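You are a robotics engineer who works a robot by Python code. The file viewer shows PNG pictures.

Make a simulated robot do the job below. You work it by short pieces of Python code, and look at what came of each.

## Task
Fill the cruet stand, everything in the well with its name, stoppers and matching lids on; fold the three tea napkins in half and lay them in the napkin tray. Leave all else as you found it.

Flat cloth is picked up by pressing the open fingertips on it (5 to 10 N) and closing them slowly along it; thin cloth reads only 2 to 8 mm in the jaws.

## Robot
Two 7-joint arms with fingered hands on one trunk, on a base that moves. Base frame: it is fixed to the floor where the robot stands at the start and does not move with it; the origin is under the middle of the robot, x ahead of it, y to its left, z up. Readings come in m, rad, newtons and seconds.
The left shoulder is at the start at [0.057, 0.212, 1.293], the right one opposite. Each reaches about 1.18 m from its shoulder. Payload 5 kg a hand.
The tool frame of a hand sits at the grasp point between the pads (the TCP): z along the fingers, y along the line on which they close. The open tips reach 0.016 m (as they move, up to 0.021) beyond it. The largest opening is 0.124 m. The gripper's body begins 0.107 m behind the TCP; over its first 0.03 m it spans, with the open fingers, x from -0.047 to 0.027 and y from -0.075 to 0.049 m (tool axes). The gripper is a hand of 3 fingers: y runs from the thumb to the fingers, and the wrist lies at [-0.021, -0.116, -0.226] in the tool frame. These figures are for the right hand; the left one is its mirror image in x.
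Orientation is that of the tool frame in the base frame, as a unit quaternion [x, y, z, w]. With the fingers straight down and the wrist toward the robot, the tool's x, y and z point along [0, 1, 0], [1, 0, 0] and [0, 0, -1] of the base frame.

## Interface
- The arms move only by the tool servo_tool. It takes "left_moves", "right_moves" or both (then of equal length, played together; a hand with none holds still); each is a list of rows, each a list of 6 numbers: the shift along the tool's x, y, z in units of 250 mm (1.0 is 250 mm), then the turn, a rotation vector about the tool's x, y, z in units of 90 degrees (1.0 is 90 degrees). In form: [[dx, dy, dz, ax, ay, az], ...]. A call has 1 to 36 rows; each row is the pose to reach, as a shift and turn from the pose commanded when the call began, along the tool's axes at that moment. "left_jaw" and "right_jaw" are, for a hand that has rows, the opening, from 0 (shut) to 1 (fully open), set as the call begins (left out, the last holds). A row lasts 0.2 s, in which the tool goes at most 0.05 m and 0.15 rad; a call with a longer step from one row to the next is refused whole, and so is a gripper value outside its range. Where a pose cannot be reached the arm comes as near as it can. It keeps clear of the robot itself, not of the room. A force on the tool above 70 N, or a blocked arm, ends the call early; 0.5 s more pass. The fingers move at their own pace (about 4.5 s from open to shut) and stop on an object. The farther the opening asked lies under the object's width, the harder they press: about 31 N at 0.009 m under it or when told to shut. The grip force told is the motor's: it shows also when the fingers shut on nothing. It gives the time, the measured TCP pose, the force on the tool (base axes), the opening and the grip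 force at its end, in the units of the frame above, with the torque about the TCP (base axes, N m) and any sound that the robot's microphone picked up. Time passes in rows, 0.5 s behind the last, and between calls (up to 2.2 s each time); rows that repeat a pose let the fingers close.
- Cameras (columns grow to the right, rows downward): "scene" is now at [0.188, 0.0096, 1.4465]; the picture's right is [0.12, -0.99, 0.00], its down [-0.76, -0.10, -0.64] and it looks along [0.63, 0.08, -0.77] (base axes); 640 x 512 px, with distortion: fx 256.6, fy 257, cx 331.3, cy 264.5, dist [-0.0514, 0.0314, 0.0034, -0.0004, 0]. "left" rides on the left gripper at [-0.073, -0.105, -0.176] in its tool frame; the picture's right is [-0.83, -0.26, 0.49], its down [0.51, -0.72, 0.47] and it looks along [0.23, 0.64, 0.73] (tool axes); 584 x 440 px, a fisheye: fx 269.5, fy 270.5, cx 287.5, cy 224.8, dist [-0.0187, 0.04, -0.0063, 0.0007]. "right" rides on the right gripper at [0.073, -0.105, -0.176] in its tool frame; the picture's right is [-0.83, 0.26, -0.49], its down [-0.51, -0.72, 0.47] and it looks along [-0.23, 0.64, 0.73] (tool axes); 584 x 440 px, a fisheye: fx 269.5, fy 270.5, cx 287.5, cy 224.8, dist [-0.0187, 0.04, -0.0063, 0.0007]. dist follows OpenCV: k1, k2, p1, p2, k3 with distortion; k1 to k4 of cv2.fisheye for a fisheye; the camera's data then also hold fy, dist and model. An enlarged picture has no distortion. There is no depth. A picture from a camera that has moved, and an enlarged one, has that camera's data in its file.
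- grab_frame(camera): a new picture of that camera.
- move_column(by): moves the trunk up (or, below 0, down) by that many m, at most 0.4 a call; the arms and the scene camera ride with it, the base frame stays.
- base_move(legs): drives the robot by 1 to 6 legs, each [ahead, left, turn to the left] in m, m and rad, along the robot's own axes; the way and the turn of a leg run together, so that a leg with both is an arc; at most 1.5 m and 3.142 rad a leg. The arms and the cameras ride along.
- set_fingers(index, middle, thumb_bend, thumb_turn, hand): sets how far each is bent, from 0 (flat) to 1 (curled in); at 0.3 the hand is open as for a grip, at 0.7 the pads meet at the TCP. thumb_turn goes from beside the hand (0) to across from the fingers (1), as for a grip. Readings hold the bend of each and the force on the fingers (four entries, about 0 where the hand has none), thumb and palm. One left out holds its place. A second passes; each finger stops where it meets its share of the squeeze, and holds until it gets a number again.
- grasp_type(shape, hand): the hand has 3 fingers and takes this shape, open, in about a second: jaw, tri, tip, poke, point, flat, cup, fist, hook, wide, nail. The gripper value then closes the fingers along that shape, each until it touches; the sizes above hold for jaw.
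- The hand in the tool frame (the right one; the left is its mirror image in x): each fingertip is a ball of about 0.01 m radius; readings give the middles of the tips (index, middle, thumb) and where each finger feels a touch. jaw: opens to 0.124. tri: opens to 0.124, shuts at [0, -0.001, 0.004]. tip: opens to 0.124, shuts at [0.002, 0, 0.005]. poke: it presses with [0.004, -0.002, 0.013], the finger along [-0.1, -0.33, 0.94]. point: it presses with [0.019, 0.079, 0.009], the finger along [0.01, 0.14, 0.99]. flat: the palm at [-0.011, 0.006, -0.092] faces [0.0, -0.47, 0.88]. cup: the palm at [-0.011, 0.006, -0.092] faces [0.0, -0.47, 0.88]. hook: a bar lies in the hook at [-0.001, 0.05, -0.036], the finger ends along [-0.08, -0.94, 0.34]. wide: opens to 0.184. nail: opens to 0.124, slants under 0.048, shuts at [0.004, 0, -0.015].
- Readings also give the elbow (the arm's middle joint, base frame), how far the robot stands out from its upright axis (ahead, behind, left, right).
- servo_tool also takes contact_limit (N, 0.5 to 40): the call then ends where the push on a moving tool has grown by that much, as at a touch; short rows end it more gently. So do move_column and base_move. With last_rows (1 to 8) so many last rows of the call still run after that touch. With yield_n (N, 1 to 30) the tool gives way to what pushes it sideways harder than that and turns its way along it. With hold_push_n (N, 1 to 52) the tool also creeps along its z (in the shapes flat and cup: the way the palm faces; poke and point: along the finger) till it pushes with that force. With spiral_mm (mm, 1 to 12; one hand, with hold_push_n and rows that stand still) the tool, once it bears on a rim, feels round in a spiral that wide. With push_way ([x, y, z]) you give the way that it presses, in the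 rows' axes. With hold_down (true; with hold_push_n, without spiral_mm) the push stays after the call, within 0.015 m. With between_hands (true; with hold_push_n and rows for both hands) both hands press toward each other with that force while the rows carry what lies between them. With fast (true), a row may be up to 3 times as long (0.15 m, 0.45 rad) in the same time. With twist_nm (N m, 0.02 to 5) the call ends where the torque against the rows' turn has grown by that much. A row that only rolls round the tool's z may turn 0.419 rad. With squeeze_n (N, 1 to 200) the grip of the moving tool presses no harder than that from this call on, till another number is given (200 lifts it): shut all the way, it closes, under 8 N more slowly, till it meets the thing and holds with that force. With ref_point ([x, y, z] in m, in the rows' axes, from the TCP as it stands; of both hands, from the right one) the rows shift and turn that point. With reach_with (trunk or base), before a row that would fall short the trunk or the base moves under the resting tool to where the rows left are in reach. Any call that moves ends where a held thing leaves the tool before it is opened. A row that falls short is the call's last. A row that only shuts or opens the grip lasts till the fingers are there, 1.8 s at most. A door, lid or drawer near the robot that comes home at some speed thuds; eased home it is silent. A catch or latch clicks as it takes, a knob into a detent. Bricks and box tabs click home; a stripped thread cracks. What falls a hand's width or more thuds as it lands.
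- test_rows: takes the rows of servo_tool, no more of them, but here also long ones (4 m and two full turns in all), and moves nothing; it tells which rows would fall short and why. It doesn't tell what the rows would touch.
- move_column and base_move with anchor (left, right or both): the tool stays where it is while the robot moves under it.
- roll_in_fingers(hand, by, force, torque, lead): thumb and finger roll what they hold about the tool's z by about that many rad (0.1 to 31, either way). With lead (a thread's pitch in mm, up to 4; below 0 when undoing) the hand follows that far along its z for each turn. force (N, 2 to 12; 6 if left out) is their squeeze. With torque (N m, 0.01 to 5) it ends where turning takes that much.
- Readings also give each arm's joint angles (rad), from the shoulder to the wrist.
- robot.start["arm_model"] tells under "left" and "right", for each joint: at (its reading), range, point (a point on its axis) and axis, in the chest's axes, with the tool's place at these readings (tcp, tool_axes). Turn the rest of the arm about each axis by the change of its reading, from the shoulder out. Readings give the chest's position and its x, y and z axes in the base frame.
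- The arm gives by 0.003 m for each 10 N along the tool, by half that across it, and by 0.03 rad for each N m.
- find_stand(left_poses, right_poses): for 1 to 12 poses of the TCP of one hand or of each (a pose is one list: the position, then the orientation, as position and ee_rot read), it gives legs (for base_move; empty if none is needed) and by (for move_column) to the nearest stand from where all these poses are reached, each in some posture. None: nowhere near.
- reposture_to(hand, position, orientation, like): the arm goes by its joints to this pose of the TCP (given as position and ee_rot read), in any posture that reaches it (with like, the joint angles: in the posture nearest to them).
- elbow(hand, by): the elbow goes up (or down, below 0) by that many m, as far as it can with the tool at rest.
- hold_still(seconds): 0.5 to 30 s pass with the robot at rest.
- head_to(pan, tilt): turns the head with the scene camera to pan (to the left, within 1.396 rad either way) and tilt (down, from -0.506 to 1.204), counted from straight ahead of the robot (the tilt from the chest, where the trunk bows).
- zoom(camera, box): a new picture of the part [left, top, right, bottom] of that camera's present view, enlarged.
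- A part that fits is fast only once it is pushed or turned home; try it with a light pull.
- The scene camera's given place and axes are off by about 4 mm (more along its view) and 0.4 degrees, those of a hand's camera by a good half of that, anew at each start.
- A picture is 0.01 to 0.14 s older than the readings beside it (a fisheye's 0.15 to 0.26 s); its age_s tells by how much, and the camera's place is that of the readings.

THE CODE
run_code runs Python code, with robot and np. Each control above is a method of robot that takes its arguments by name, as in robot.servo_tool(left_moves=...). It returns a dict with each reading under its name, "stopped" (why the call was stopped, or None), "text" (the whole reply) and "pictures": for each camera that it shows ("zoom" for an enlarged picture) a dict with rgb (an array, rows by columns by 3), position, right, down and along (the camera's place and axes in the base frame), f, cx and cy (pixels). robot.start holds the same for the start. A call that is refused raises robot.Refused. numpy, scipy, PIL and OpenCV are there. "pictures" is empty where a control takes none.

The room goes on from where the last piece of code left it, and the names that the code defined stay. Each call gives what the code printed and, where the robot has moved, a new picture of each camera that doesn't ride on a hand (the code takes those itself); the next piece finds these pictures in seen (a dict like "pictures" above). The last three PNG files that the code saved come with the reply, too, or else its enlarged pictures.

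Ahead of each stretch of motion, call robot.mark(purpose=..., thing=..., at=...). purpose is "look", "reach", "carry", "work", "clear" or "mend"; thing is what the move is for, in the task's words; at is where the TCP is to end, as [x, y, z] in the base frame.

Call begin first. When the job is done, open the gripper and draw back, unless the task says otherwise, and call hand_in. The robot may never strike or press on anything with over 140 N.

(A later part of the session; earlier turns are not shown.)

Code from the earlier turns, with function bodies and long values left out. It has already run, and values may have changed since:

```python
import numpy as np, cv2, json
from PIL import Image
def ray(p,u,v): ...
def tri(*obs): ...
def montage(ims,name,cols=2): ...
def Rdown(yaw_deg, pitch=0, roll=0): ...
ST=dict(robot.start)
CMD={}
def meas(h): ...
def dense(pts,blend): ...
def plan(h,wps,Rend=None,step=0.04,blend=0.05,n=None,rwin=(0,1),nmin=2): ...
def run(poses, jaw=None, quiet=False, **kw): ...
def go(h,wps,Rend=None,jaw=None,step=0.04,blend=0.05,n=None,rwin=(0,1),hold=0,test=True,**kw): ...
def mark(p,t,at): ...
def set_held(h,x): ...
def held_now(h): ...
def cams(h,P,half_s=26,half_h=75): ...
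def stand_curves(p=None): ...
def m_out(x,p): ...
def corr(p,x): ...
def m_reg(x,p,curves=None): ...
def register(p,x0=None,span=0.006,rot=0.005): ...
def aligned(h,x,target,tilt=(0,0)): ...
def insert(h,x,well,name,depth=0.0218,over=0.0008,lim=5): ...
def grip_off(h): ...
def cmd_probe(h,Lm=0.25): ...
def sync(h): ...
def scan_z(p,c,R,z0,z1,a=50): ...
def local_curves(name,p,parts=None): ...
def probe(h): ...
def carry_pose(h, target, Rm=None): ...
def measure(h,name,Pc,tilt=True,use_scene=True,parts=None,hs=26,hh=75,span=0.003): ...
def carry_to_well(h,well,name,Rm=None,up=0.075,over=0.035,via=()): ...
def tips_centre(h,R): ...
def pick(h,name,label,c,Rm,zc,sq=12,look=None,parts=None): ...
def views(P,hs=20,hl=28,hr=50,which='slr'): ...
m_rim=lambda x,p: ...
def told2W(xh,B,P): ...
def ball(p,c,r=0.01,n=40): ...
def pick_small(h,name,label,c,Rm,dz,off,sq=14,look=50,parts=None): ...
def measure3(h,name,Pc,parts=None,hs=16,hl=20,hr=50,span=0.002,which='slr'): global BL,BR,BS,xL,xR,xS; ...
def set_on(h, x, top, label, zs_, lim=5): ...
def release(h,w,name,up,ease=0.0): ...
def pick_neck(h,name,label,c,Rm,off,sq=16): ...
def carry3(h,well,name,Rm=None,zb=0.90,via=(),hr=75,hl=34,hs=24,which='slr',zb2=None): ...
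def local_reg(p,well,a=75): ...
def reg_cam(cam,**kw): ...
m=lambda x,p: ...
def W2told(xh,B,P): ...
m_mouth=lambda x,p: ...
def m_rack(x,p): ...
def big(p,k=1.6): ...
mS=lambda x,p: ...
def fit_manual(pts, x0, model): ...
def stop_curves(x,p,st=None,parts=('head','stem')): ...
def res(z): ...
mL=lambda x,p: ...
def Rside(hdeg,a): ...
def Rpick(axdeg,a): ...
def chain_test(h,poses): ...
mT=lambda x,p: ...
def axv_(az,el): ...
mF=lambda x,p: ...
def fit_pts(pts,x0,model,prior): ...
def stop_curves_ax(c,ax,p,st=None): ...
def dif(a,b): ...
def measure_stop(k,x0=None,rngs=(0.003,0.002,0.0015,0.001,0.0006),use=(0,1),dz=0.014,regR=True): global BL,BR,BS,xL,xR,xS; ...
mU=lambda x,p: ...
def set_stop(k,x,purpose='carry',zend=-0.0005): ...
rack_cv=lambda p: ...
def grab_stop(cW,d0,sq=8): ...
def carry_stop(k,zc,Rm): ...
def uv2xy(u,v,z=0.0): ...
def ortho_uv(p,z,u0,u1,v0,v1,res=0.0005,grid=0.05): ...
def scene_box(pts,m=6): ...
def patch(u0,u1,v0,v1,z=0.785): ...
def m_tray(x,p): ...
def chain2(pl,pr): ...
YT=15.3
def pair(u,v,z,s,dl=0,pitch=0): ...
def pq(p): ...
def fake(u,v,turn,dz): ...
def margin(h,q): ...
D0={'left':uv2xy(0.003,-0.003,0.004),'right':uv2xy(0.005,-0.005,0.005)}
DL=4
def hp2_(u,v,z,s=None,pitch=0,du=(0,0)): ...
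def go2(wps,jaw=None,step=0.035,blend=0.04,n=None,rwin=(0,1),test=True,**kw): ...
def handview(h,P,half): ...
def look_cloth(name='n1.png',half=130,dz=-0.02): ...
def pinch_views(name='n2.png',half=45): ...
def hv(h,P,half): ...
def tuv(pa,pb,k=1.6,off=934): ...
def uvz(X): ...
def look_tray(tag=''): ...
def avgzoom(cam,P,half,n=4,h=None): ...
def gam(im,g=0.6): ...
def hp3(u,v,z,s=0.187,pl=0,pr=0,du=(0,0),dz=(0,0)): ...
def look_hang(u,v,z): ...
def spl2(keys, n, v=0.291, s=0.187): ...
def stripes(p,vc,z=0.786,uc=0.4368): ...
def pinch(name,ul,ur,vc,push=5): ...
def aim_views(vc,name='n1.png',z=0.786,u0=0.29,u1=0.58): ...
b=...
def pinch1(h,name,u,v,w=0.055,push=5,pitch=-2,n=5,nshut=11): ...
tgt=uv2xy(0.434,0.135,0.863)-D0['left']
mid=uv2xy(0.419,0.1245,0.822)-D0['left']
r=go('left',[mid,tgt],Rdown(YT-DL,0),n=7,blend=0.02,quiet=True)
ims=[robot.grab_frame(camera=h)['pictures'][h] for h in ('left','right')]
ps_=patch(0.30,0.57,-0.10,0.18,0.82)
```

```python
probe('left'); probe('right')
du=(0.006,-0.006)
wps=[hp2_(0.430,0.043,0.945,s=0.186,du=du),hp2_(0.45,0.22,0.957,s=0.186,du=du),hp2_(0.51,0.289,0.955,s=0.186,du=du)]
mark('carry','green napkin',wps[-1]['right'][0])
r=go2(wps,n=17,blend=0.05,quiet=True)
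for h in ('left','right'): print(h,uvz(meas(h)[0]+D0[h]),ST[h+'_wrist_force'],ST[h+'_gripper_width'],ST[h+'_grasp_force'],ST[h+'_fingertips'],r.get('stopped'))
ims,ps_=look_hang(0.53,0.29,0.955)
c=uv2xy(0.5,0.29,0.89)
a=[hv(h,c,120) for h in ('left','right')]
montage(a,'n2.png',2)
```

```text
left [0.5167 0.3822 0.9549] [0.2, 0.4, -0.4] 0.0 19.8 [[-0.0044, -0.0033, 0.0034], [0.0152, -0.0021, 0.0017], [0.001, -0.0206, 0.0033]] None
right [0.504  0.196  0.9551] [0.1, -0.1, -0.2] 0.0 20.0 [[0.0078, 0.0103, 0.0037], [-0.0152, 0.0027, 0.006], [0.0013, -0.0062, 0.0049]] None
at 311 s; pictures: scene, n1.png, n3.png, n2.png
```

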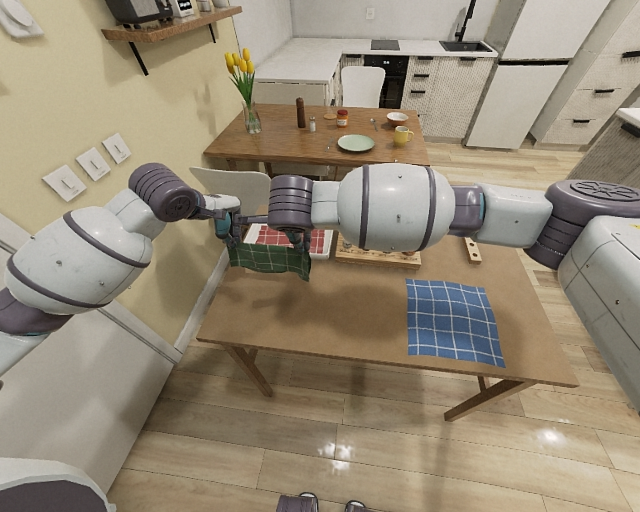

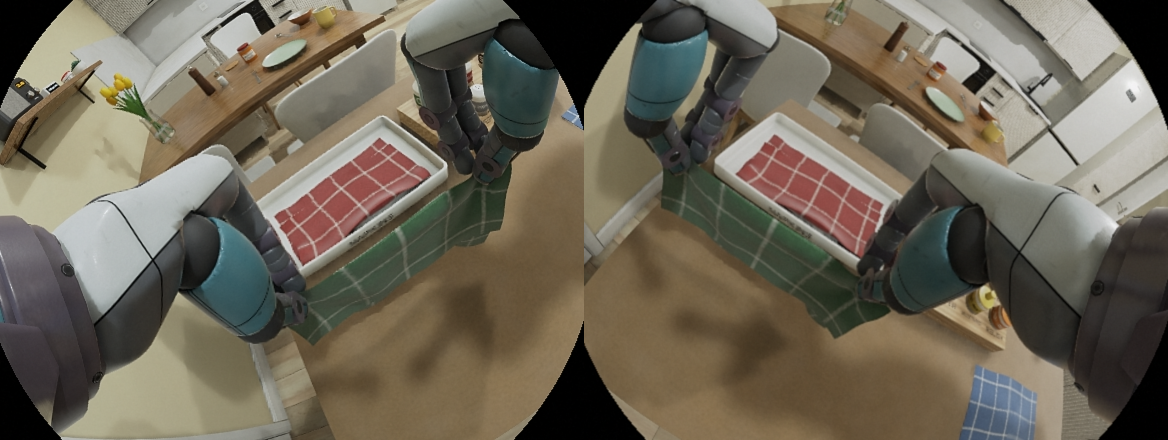

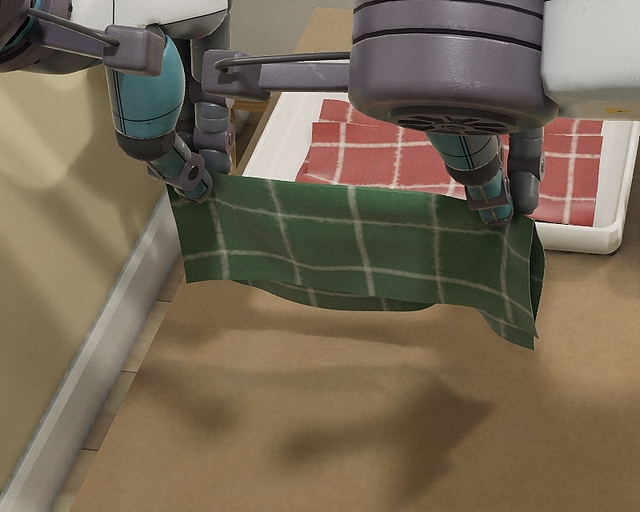

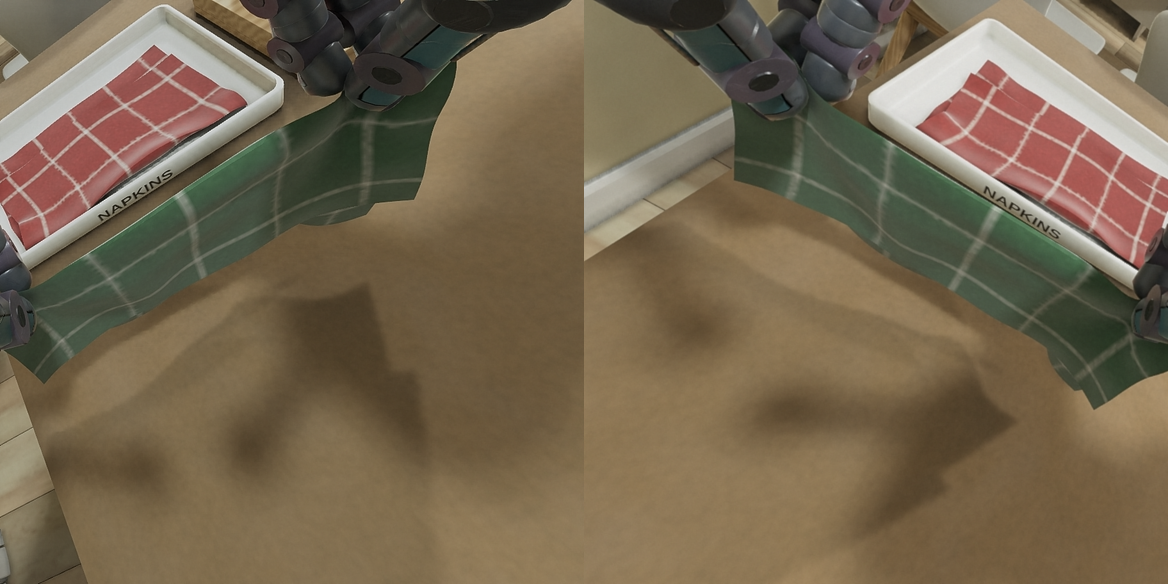

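```python
X,e=tri((ps_,187,283),(a[0],45,382),(a[1],151,180)); print('near BL',uvz(X),e)
X,e=tri((ps_,533,349),(a[0],416,199),(a[1],511,409)); print('near BR',uvz(X),e)
X,e=tri((ps_,373,295),(a[0],203,277),(a[1],366,289)); print('near BM',uvz(X),e)
X,e=tri((ps_,537,337),(a[0],373,204),(a[1],492,390)); print('far BR?',uvz(X),e)
X,e=tri((ps_,351,185),(a[0],179,195),(a[1],413,208)); print('crease mid',uvz(X),e)
def on_sphere(p,x,y,C,Rr_):
    o,d=ray(p,x,y); b=d@(o-C); disc=b*b-((o-C)@(o-C)-Rr_**2)
    return [uvz(o+d*t) for t in (-b-np.sqrt(max(disc,0)),-b+np.sqrt(max(disc,0)))]
for (x,y,vv) in ((385,311,0.289),(314,306,0.338),(245,283,0.385),(437,305,0.24)):
    print(x,y,on_sphere(ps_,x,y,uv2xy(0.505,vv,0.947),0.135))
z1=avgzoom('scene',uv2xy(0.5,0.19,0.89),24,2); z2=avgzoom('scene',uv2xy(0.51,0.39,0.89),26,2)
montage([gam(z2['rgb'],0.6),gam(z1['rgb'],0.6)],'n3.png',2)
```

```text
near BL [0.4885 0.4168 0.8539] [0.0004, 0.0004, 0.0006]
near BR [0.4777 0.1738 0.8418] [0.0065, 0.0025, 0.0042]
near BM [0.4998 0.2921 0.8453] [0.0002, 0.0004, 0.0003]
far BR? [0.4938 0.1809 0.8219] [0.0018, 0.0009, 0.0026]
crease mid [0.5032 0.2873 0.9503] [0.0006, 0.0006, 0.0012]
385 311 [array([0.3881, 0.2304, 0.9807]), array([0.5119, 0.2927, 0.8122])]
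314 306 [array([0.3913, 0.2708, 0.9747]), array([0.5101, 0.344 , 0.8122])]
245 283 [array([0.398 , 0.3095, 0.9799]), array([0.5232, 0.3989, 0.814 ])]
437 305 [array([0.385 , 0.2001, 0.9944]), array([0.5203, 0.2568, 0.8139])]
at 314 s; pictures: n3.png
```

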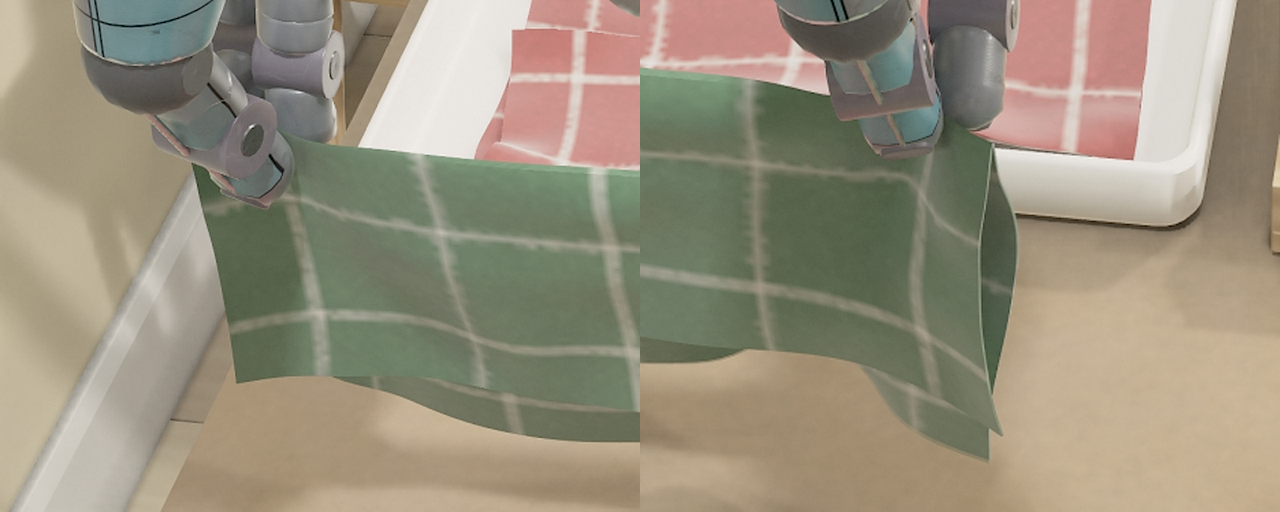

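```python
du=(0.007,-0.007)
wps=[hp2_(0.585,0.288,0.925,s=0.186,du=du),hp2_(0.635,0.288,0.908,s=0.186,du=du),hp2_(0.69,0.288,0.872,s=0.186,du=du),hp2_(0.732,0.288,0.836,s=0.186,du=du)]
mark('carry','green napkin',wps[-1]['right'][0])
r=go2(wps,n=15,blend=0.03,quiet=True)
for h in ('left','right'): print(h,uvz(meas(h)[0]+D0[h]),ST[h+'_wrist_force'],ST[h+'_gripper_width'],ST[h+'_grasp_force'],ST[h+'_fingertips'],r.get('stopped'))
ims,a,ps_=look_tray()
o=[ortho_uv(p,0.797,0.58,0.80,0.12,0.46,res=0.0005) for p in (ims[0],ims[1])]
montage(o,'n1.png',2)
```

```text
left [0.7391 0.3803 0.8356] [0.5, -1.6, 0.2] 0.0 20.1 [[-0.0044, -0.0033, 0.0034], [0.0152, -0.0021, 0.0017], [0.001, -0.0206, 0.0033]] None
right [0.7249 0.195  0.8364] [-0.3, 1.5, -0.1] 0.0 19.6 [[0.0078, 0.0103, 0.0037], [-0.0148, 0.002, 0.0046], [0.0013, -0.0062, 0.0049]] None
at 318 s; pictures: scene, n2.png, n3.png, n1.png
```

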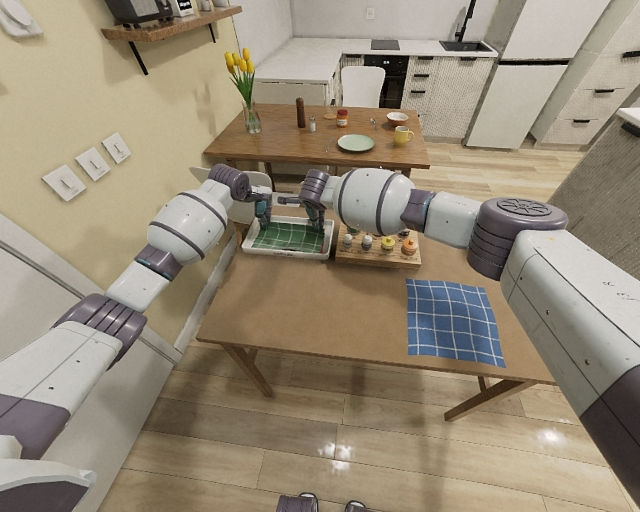

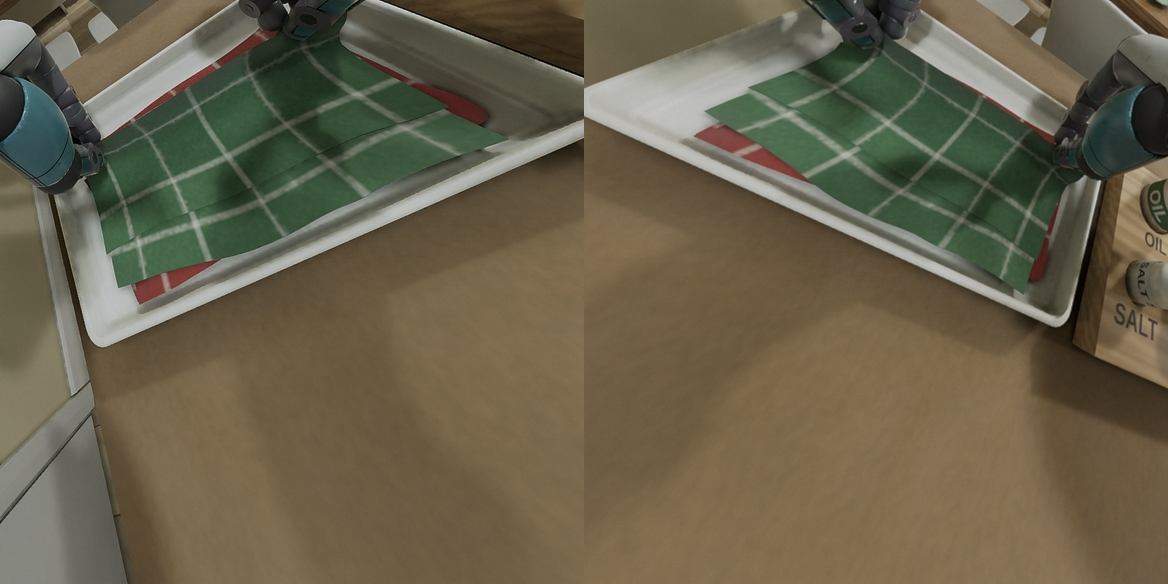

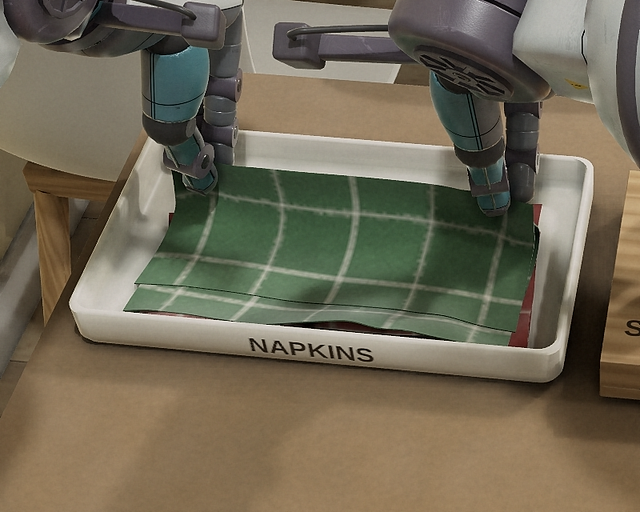

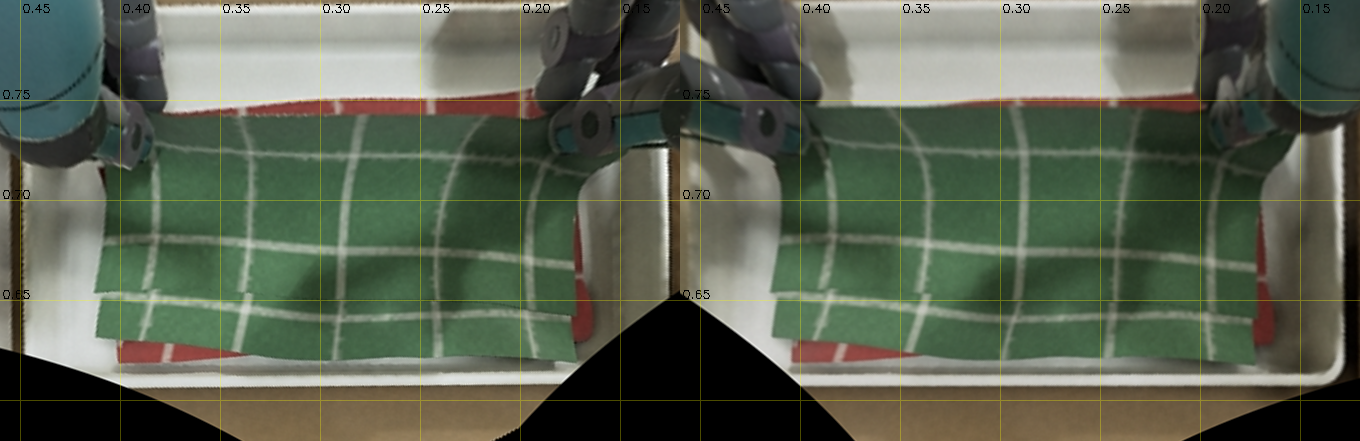

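```python
probe('left'); probe('right')
def let_go_fwd(name,uL,uR,z,v,s):
    k0=(uL,z,0,uR,z,0)
    k1=(uL+0.026,z+0.004,0,uR+0.032,z+0.004,0)
    ps=spl2([k0,k1],6,v=v,s=s)
    ps={h:[CMD[h]]*2+ps[h] for h in ps}
    up=spl2([k1,(uL+0.022,z+0.035,0,uR+0.028,z+0.035,0),(0.71,0.91,0,0.71,0.91,0),(0.60,0.92,0,0.60,0.92,0)],9,v=v,s=s)
    ps={h:ps[h]+up[h] for h in ps}
    t=chain2(ps['left'],ps['right']); print(t)
    assert 'every row is in reach' in t[0]
    mark('clear',name,ps['right'][-1][0])
    return run(ps,{'left':0.03,'right':0.03},quiet=True)
r=let_go_fwd('green napkin',0.739,0.725,0.836,0.288,0.186)
for h in ('left','right'): print(h,uvz(meas(h)[0]+D0[h]),ST[h+'_wrist_force'],ST[h+'_gripper_width'],ST[h+'_grasp_force'],r.get('stopped'))
ims,a,ps_=look_tray()
o=[ortho_uv(p,0.797,0.58,0.80,0.12,0.46,res=0.0005) for p in (ims[0],ims[1])]
montage(o,'n1.png',2)
```

```text
['every row is in reach']
left [0.6004 0.3811 0.9196] [0.3, -0.2, 0.3] 0.0302 0.0 None
right [0.6001 0.1946 0.9201] [0.3, 0.0, -0.2] 0.0313 0.1 None
at 322 s; pictures: scene, n2.png, n3.png, n1.png
```

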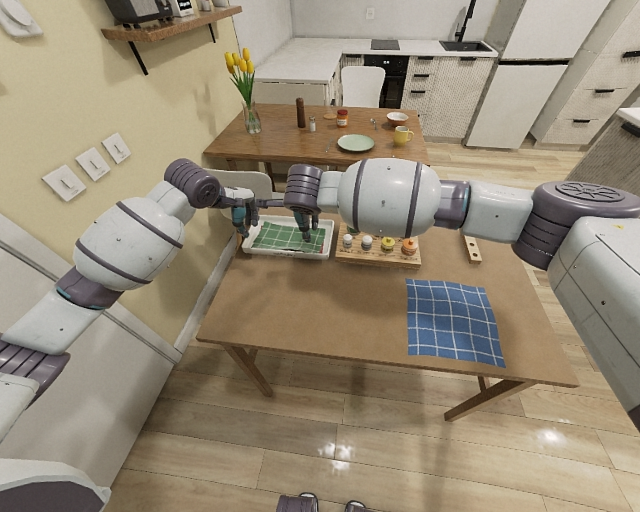

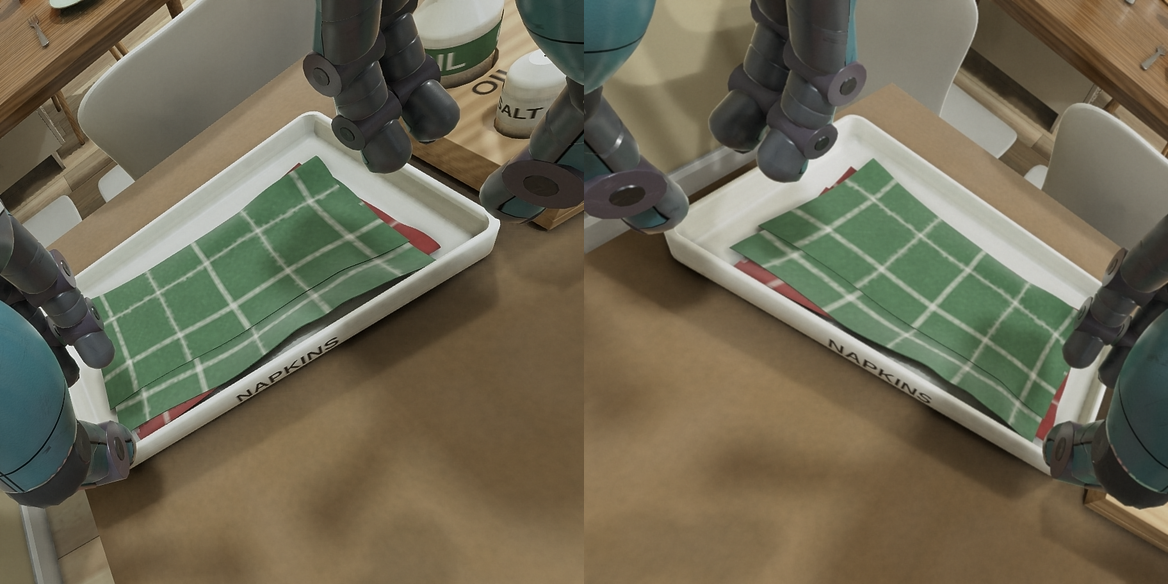

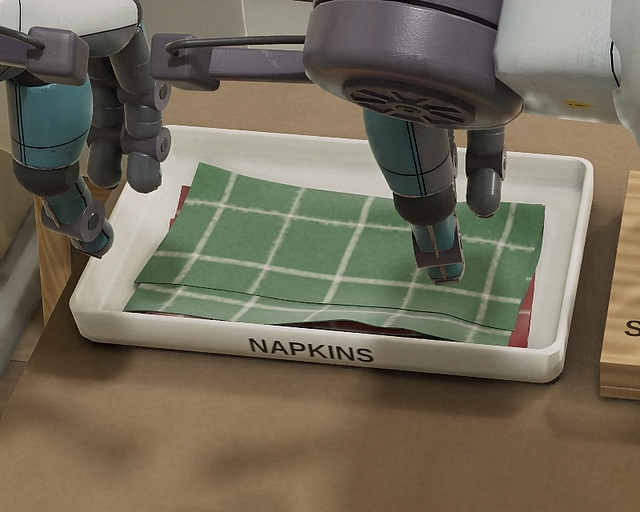

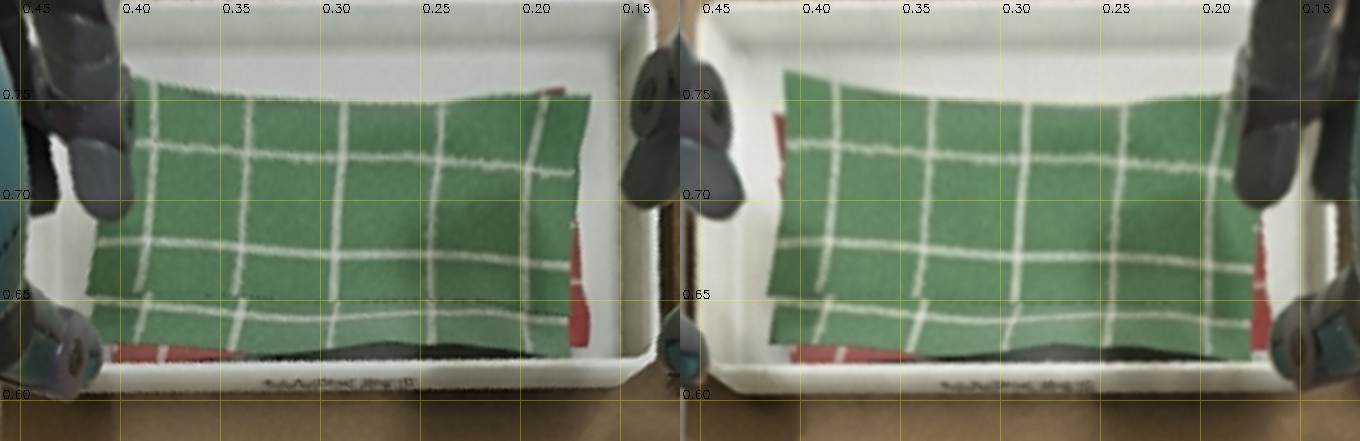

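```python
probe('left'); probe('right')
du=(0.0,-0.002)
wps=[hp2_(0.50,0.20,0.915),hp2_(0.43,-0.10,0.89,du=du),hp2_(0.424,-0.225,0.865,du=du),hp2_(0.424,-0.2405,0.83,du=du)]
mark('reach','blue napkin',wps[-1]['right'][0]+[0,0,-0.03])
n=19
ps={h:plan(h,[w[h][0] for w in wps],wps[-1][h][1],0.04,0.05,n,(0,1)) for h in ('left','right')}
t=chain2(ps['left'],ps['right']); print(t)
assert 'every row is in reach' in t[0]
r=run(ps,{'left':0.055,'right':0.05})
ims=aim_views(-0.24)
for p in ims: print(stripes(p,-0.2385))
print(ST['left_fingertips'],ST['right_fingertips'])
for h in ('left','right'): print(h,uvz(meas(h)[0]+D0[h]))
```

```text
['every row is in reach']
left t 326.5 P [ 0.4427 -0.028   0.8256] cmd-P [-0.2024  0.2808  0.4   ] ang err 0.16 F [0.3, 0.1, -0.4] w 0.0536 gf 0.0 elbow [0.085, 0.3029, 0.8831] q [ 0.89  0.08 -1.07  1.9  -0.06 -1.72  1.  ] stopped: None
   extra {"left joints allow a turn about the tool's z of": [4.363, -0.873], "right joints allow a turn about the tool's z of": [5.585, -0.349]}
right t 326.5 P [ 0.4871 -0.2088  0.8253] cmd-P [ 0.1375  0.4856 -0.3   ] ang err 0.18 F [0.3, -0.2, 0.0] w 0.0493 gf 0.1 elbow [0.1751, -0.603, 1.2489] q [ 1.59  1.42 -1.78  2.16 -2.62  0.75 -1.98] stopped: None
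   extra {"left joints allow a turn about the tool's z of": [4.363, -0.873], "right joints allow a turn about the tool's z of": [5.585, -0.349]}
{'u@0.085': 0.4418, 'u@0.070': 0.4413, 'u@0.020': 0.4414, 'u@-0.020': 0.4437, 'u@-0.070': 0.4404, 'u@-0.085': 0.438, 'v2': -0.1466, 'v0': -0.245, 'v-2': -0.3469}
{'u@0.085': 0.4424, 'u@0.070': 0.4423, 'u@0.020': 0.442, 'u@-0.020': 0.444, 'u@-0.070': 0.4397, 'u@-0.085': 0.4372, 'v2': -0.1439, 'v0': -0.2424, 'v-2': -0.344}
[[-0.0081, 0.037, 0.0053], [0.0158, 0.0365, 0.0042], [0.0003, -0.0377, 0.0032]] [[0.009, 0.0337, 0.0053], [-0.0156, 0.0338, 0.0048], [-0.0007, -0.0358, 0.0031]]
left [ 0.4241 -0.1468  0.8296]
right [ 0.4217 -0.3349  0.8303]
at 326 s; pictures: scene, n1.png
```

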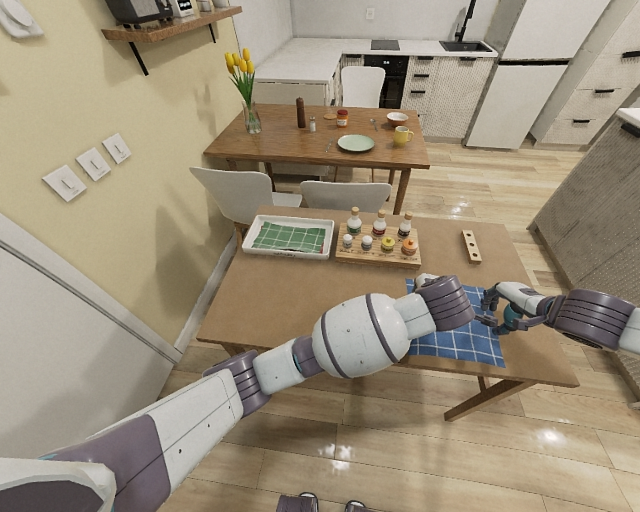

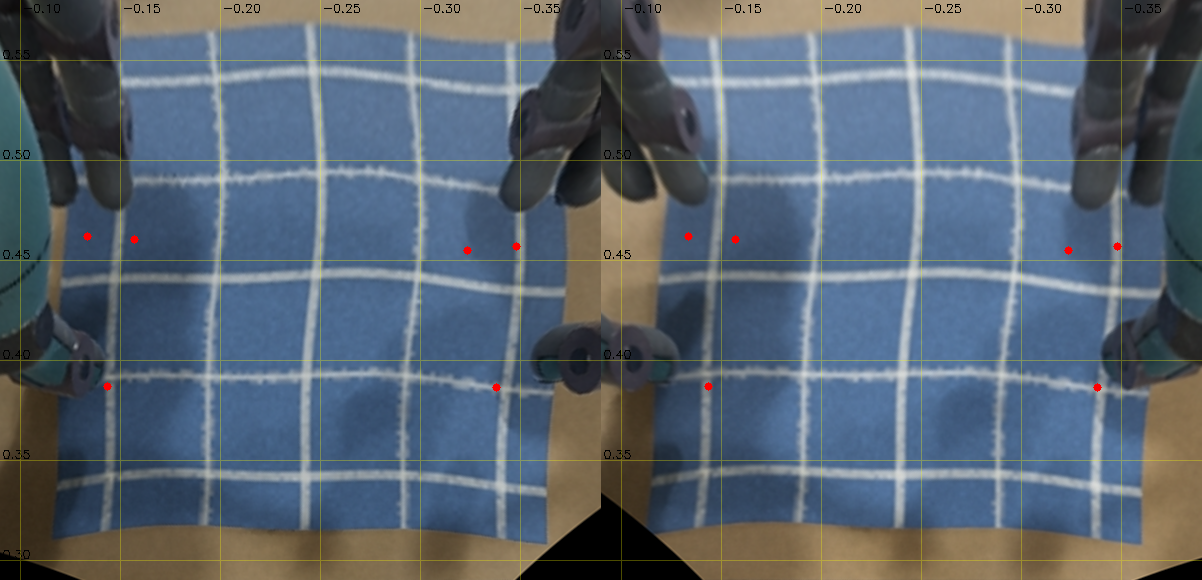

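```python
pinch1('right','blue napkin',0.4235,-0.338,w=0.05,push=5,pitch=-1,n=4,nshut=11)
b=[avgzoom('left',meas('right')[0]+D0['right']+[0,0,-0.005],50,2),avgzoom('right',meas('right')[0]+D0['right']+[-0.01,0,-0.012],70,2)]
montage([gam(z['rgb'],0.75) for z in b],'n2.png',2)
ims=aim_views(-0.24)
```

```text
right pressed [ 0.4232 -0.3382  0.7989] [0.2, -0.1, 7.6] [0.0, 0.0, 0.0, 0.0, 8.0, 0.1] [[0.009, 0.0337, 0.0053], [-0.0156, 0.0338, 0.0048], [-0.0007, -0.0358, 0.0031]] None
right shut [ 0.4236 -0.3378  0.7981] [0.2, -0.3, 4.6] 0.0 19.9 [[0.0086, 0.0032, 0.0053], [-0.0149, -0.0003, 0.0032], [-0.001, -0.0075, 0.0025]] [0.0146 0.0157] None
at 334 s; pictures: scene, n2.png, n1.png
```

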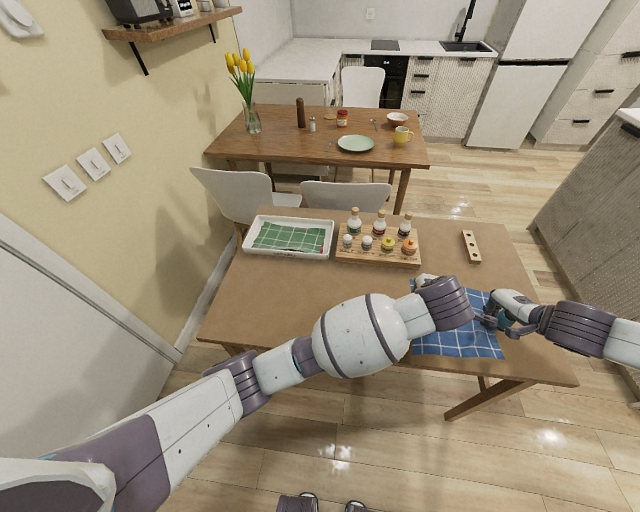

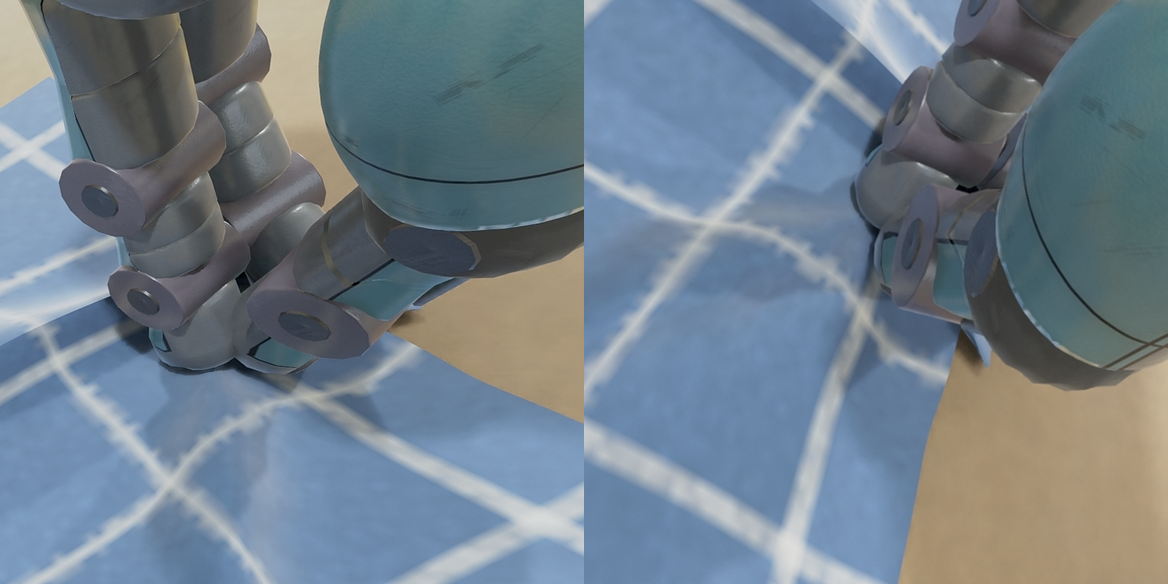

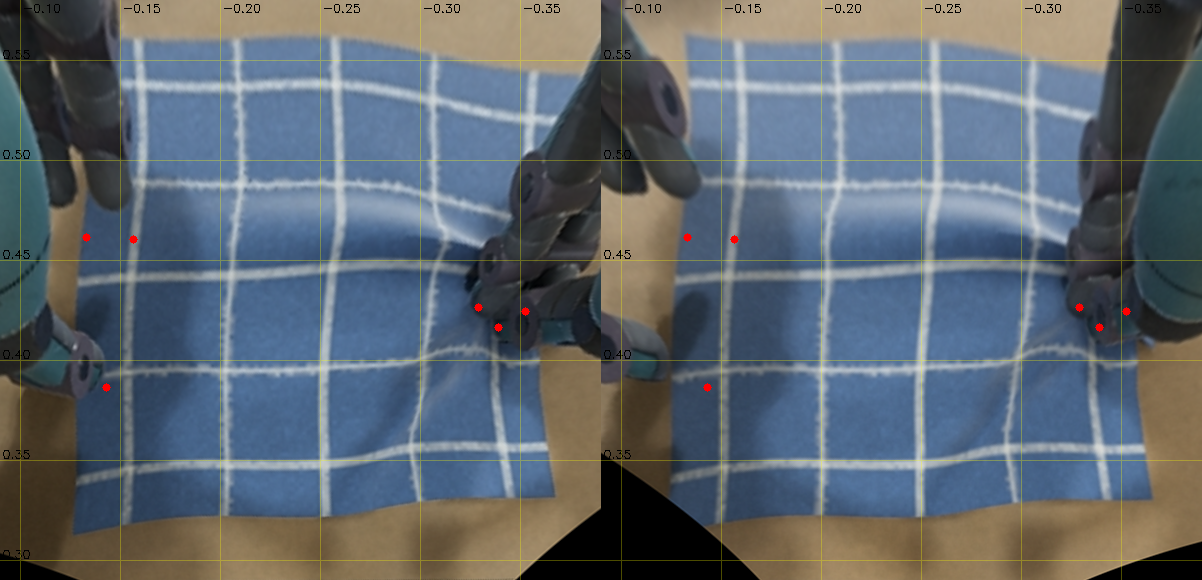

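```python
h='right'
ps={h:[(CMD[h][0]+[0,0,dz],CMD[h][1]) for dz in (0.006,0.014,0.022,0.027)]}
mark('work','blue napkin',ps['right'][-1][0])
r=run(ps,quiet=True)
print(h,uvz(meas(h)[0]+D0[h]),ST[h+'_wrist_force'],ST[h+'_gripper_width'],ST[h+'_grasp_force'],ST[h+'_fingertips'],r.get('stopped'))
b=[avgzoom('left',meas('right')[0]+D0['right']+[0,0,-0.02],60,2),avgzoom('right',meas('right')[0]+D0['right']+[-0.01,0,-0.025],70,2)]
montage([gam(z['rgb'],0.75) for z in b],'n2.png',2)
ims=aim_views(-0.24)
z1=avgzoom('scene',uv2xy(0.43,-0.33,0.80),40,2); Image.fromarray(z1['rgb']).save('n3.png')
```

```text
right [ 0.424  -0.3385  0.8228] [0.2, -0.1, -0.6] 0.0 8.7 [[0.0081, 0.0046, 0.0052], [-0.0146, 0.0007, 0.0035], [-0.001, -0.0075, 0.0023]] None
at 335 s; pictures: scene, n2.png, n1.png, n3.png
```

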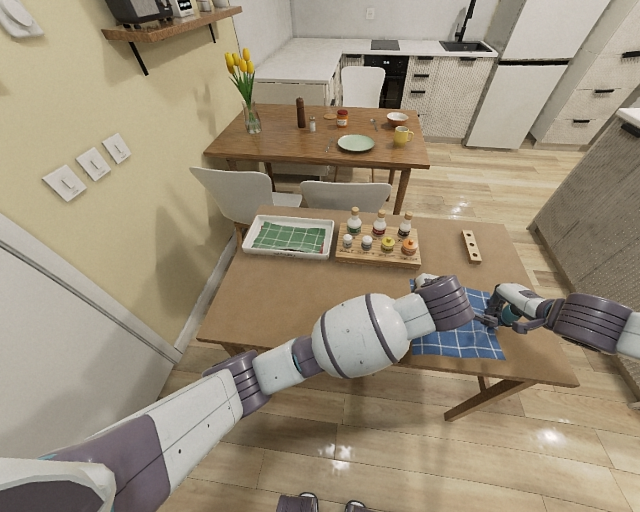

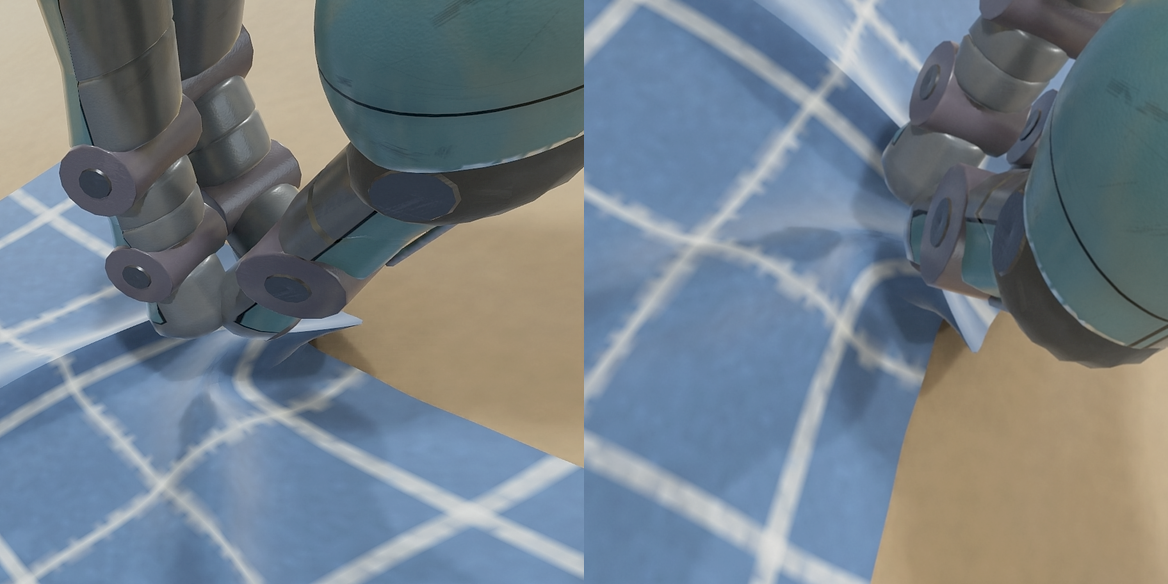

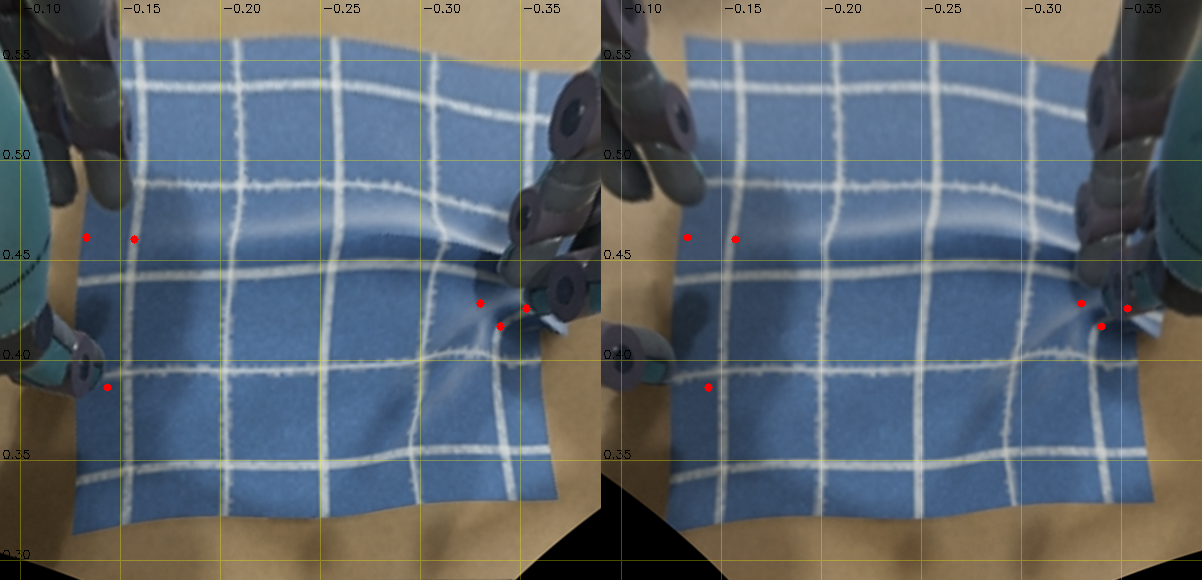

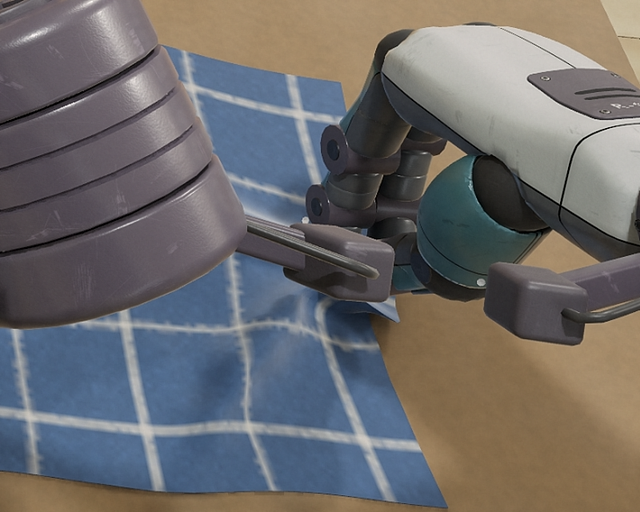

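```python
h='right'
tgt=uv2xy(0.428,-0.340,0.832)-D0[h]
mark('mend','blue napkin',tgt)
r=go(h,[tgt],jaw=0.06,n=5,hold=4,quiet=True)
print(h,uvz(meas(h)[0]+D0[h]),ST[h+'_gripper_width'],ST[h+'_fingertips'],r.get('stopped'))
b=[avgzoom('left',uv2xy(0.43,-0.335,0.795),45,3),avgzoom('right',uv2xy(0.43,-0.335,0.795),60,3)]
montage([gam(z['rgb'],0.85) for z in b],'n2.png',2)
ims=aim_views(-0.24)
z1=avgzoom('scene',uv2xy(0.43,-0.33,0.80),22,3); Image.fromarray(z1['rgb']).save('n3.png')
```

```text
right [ 0.4288 -0.3398  0.8311] 0.0601 [[0.0094, 0.0395, 0.0058], [-0.0146, 0.0397, 0.0052], [-0.0002, -0.0405, 0.0038]] None
at 337 s; pictures: scene, n2.png, n1.png, n3.png
```

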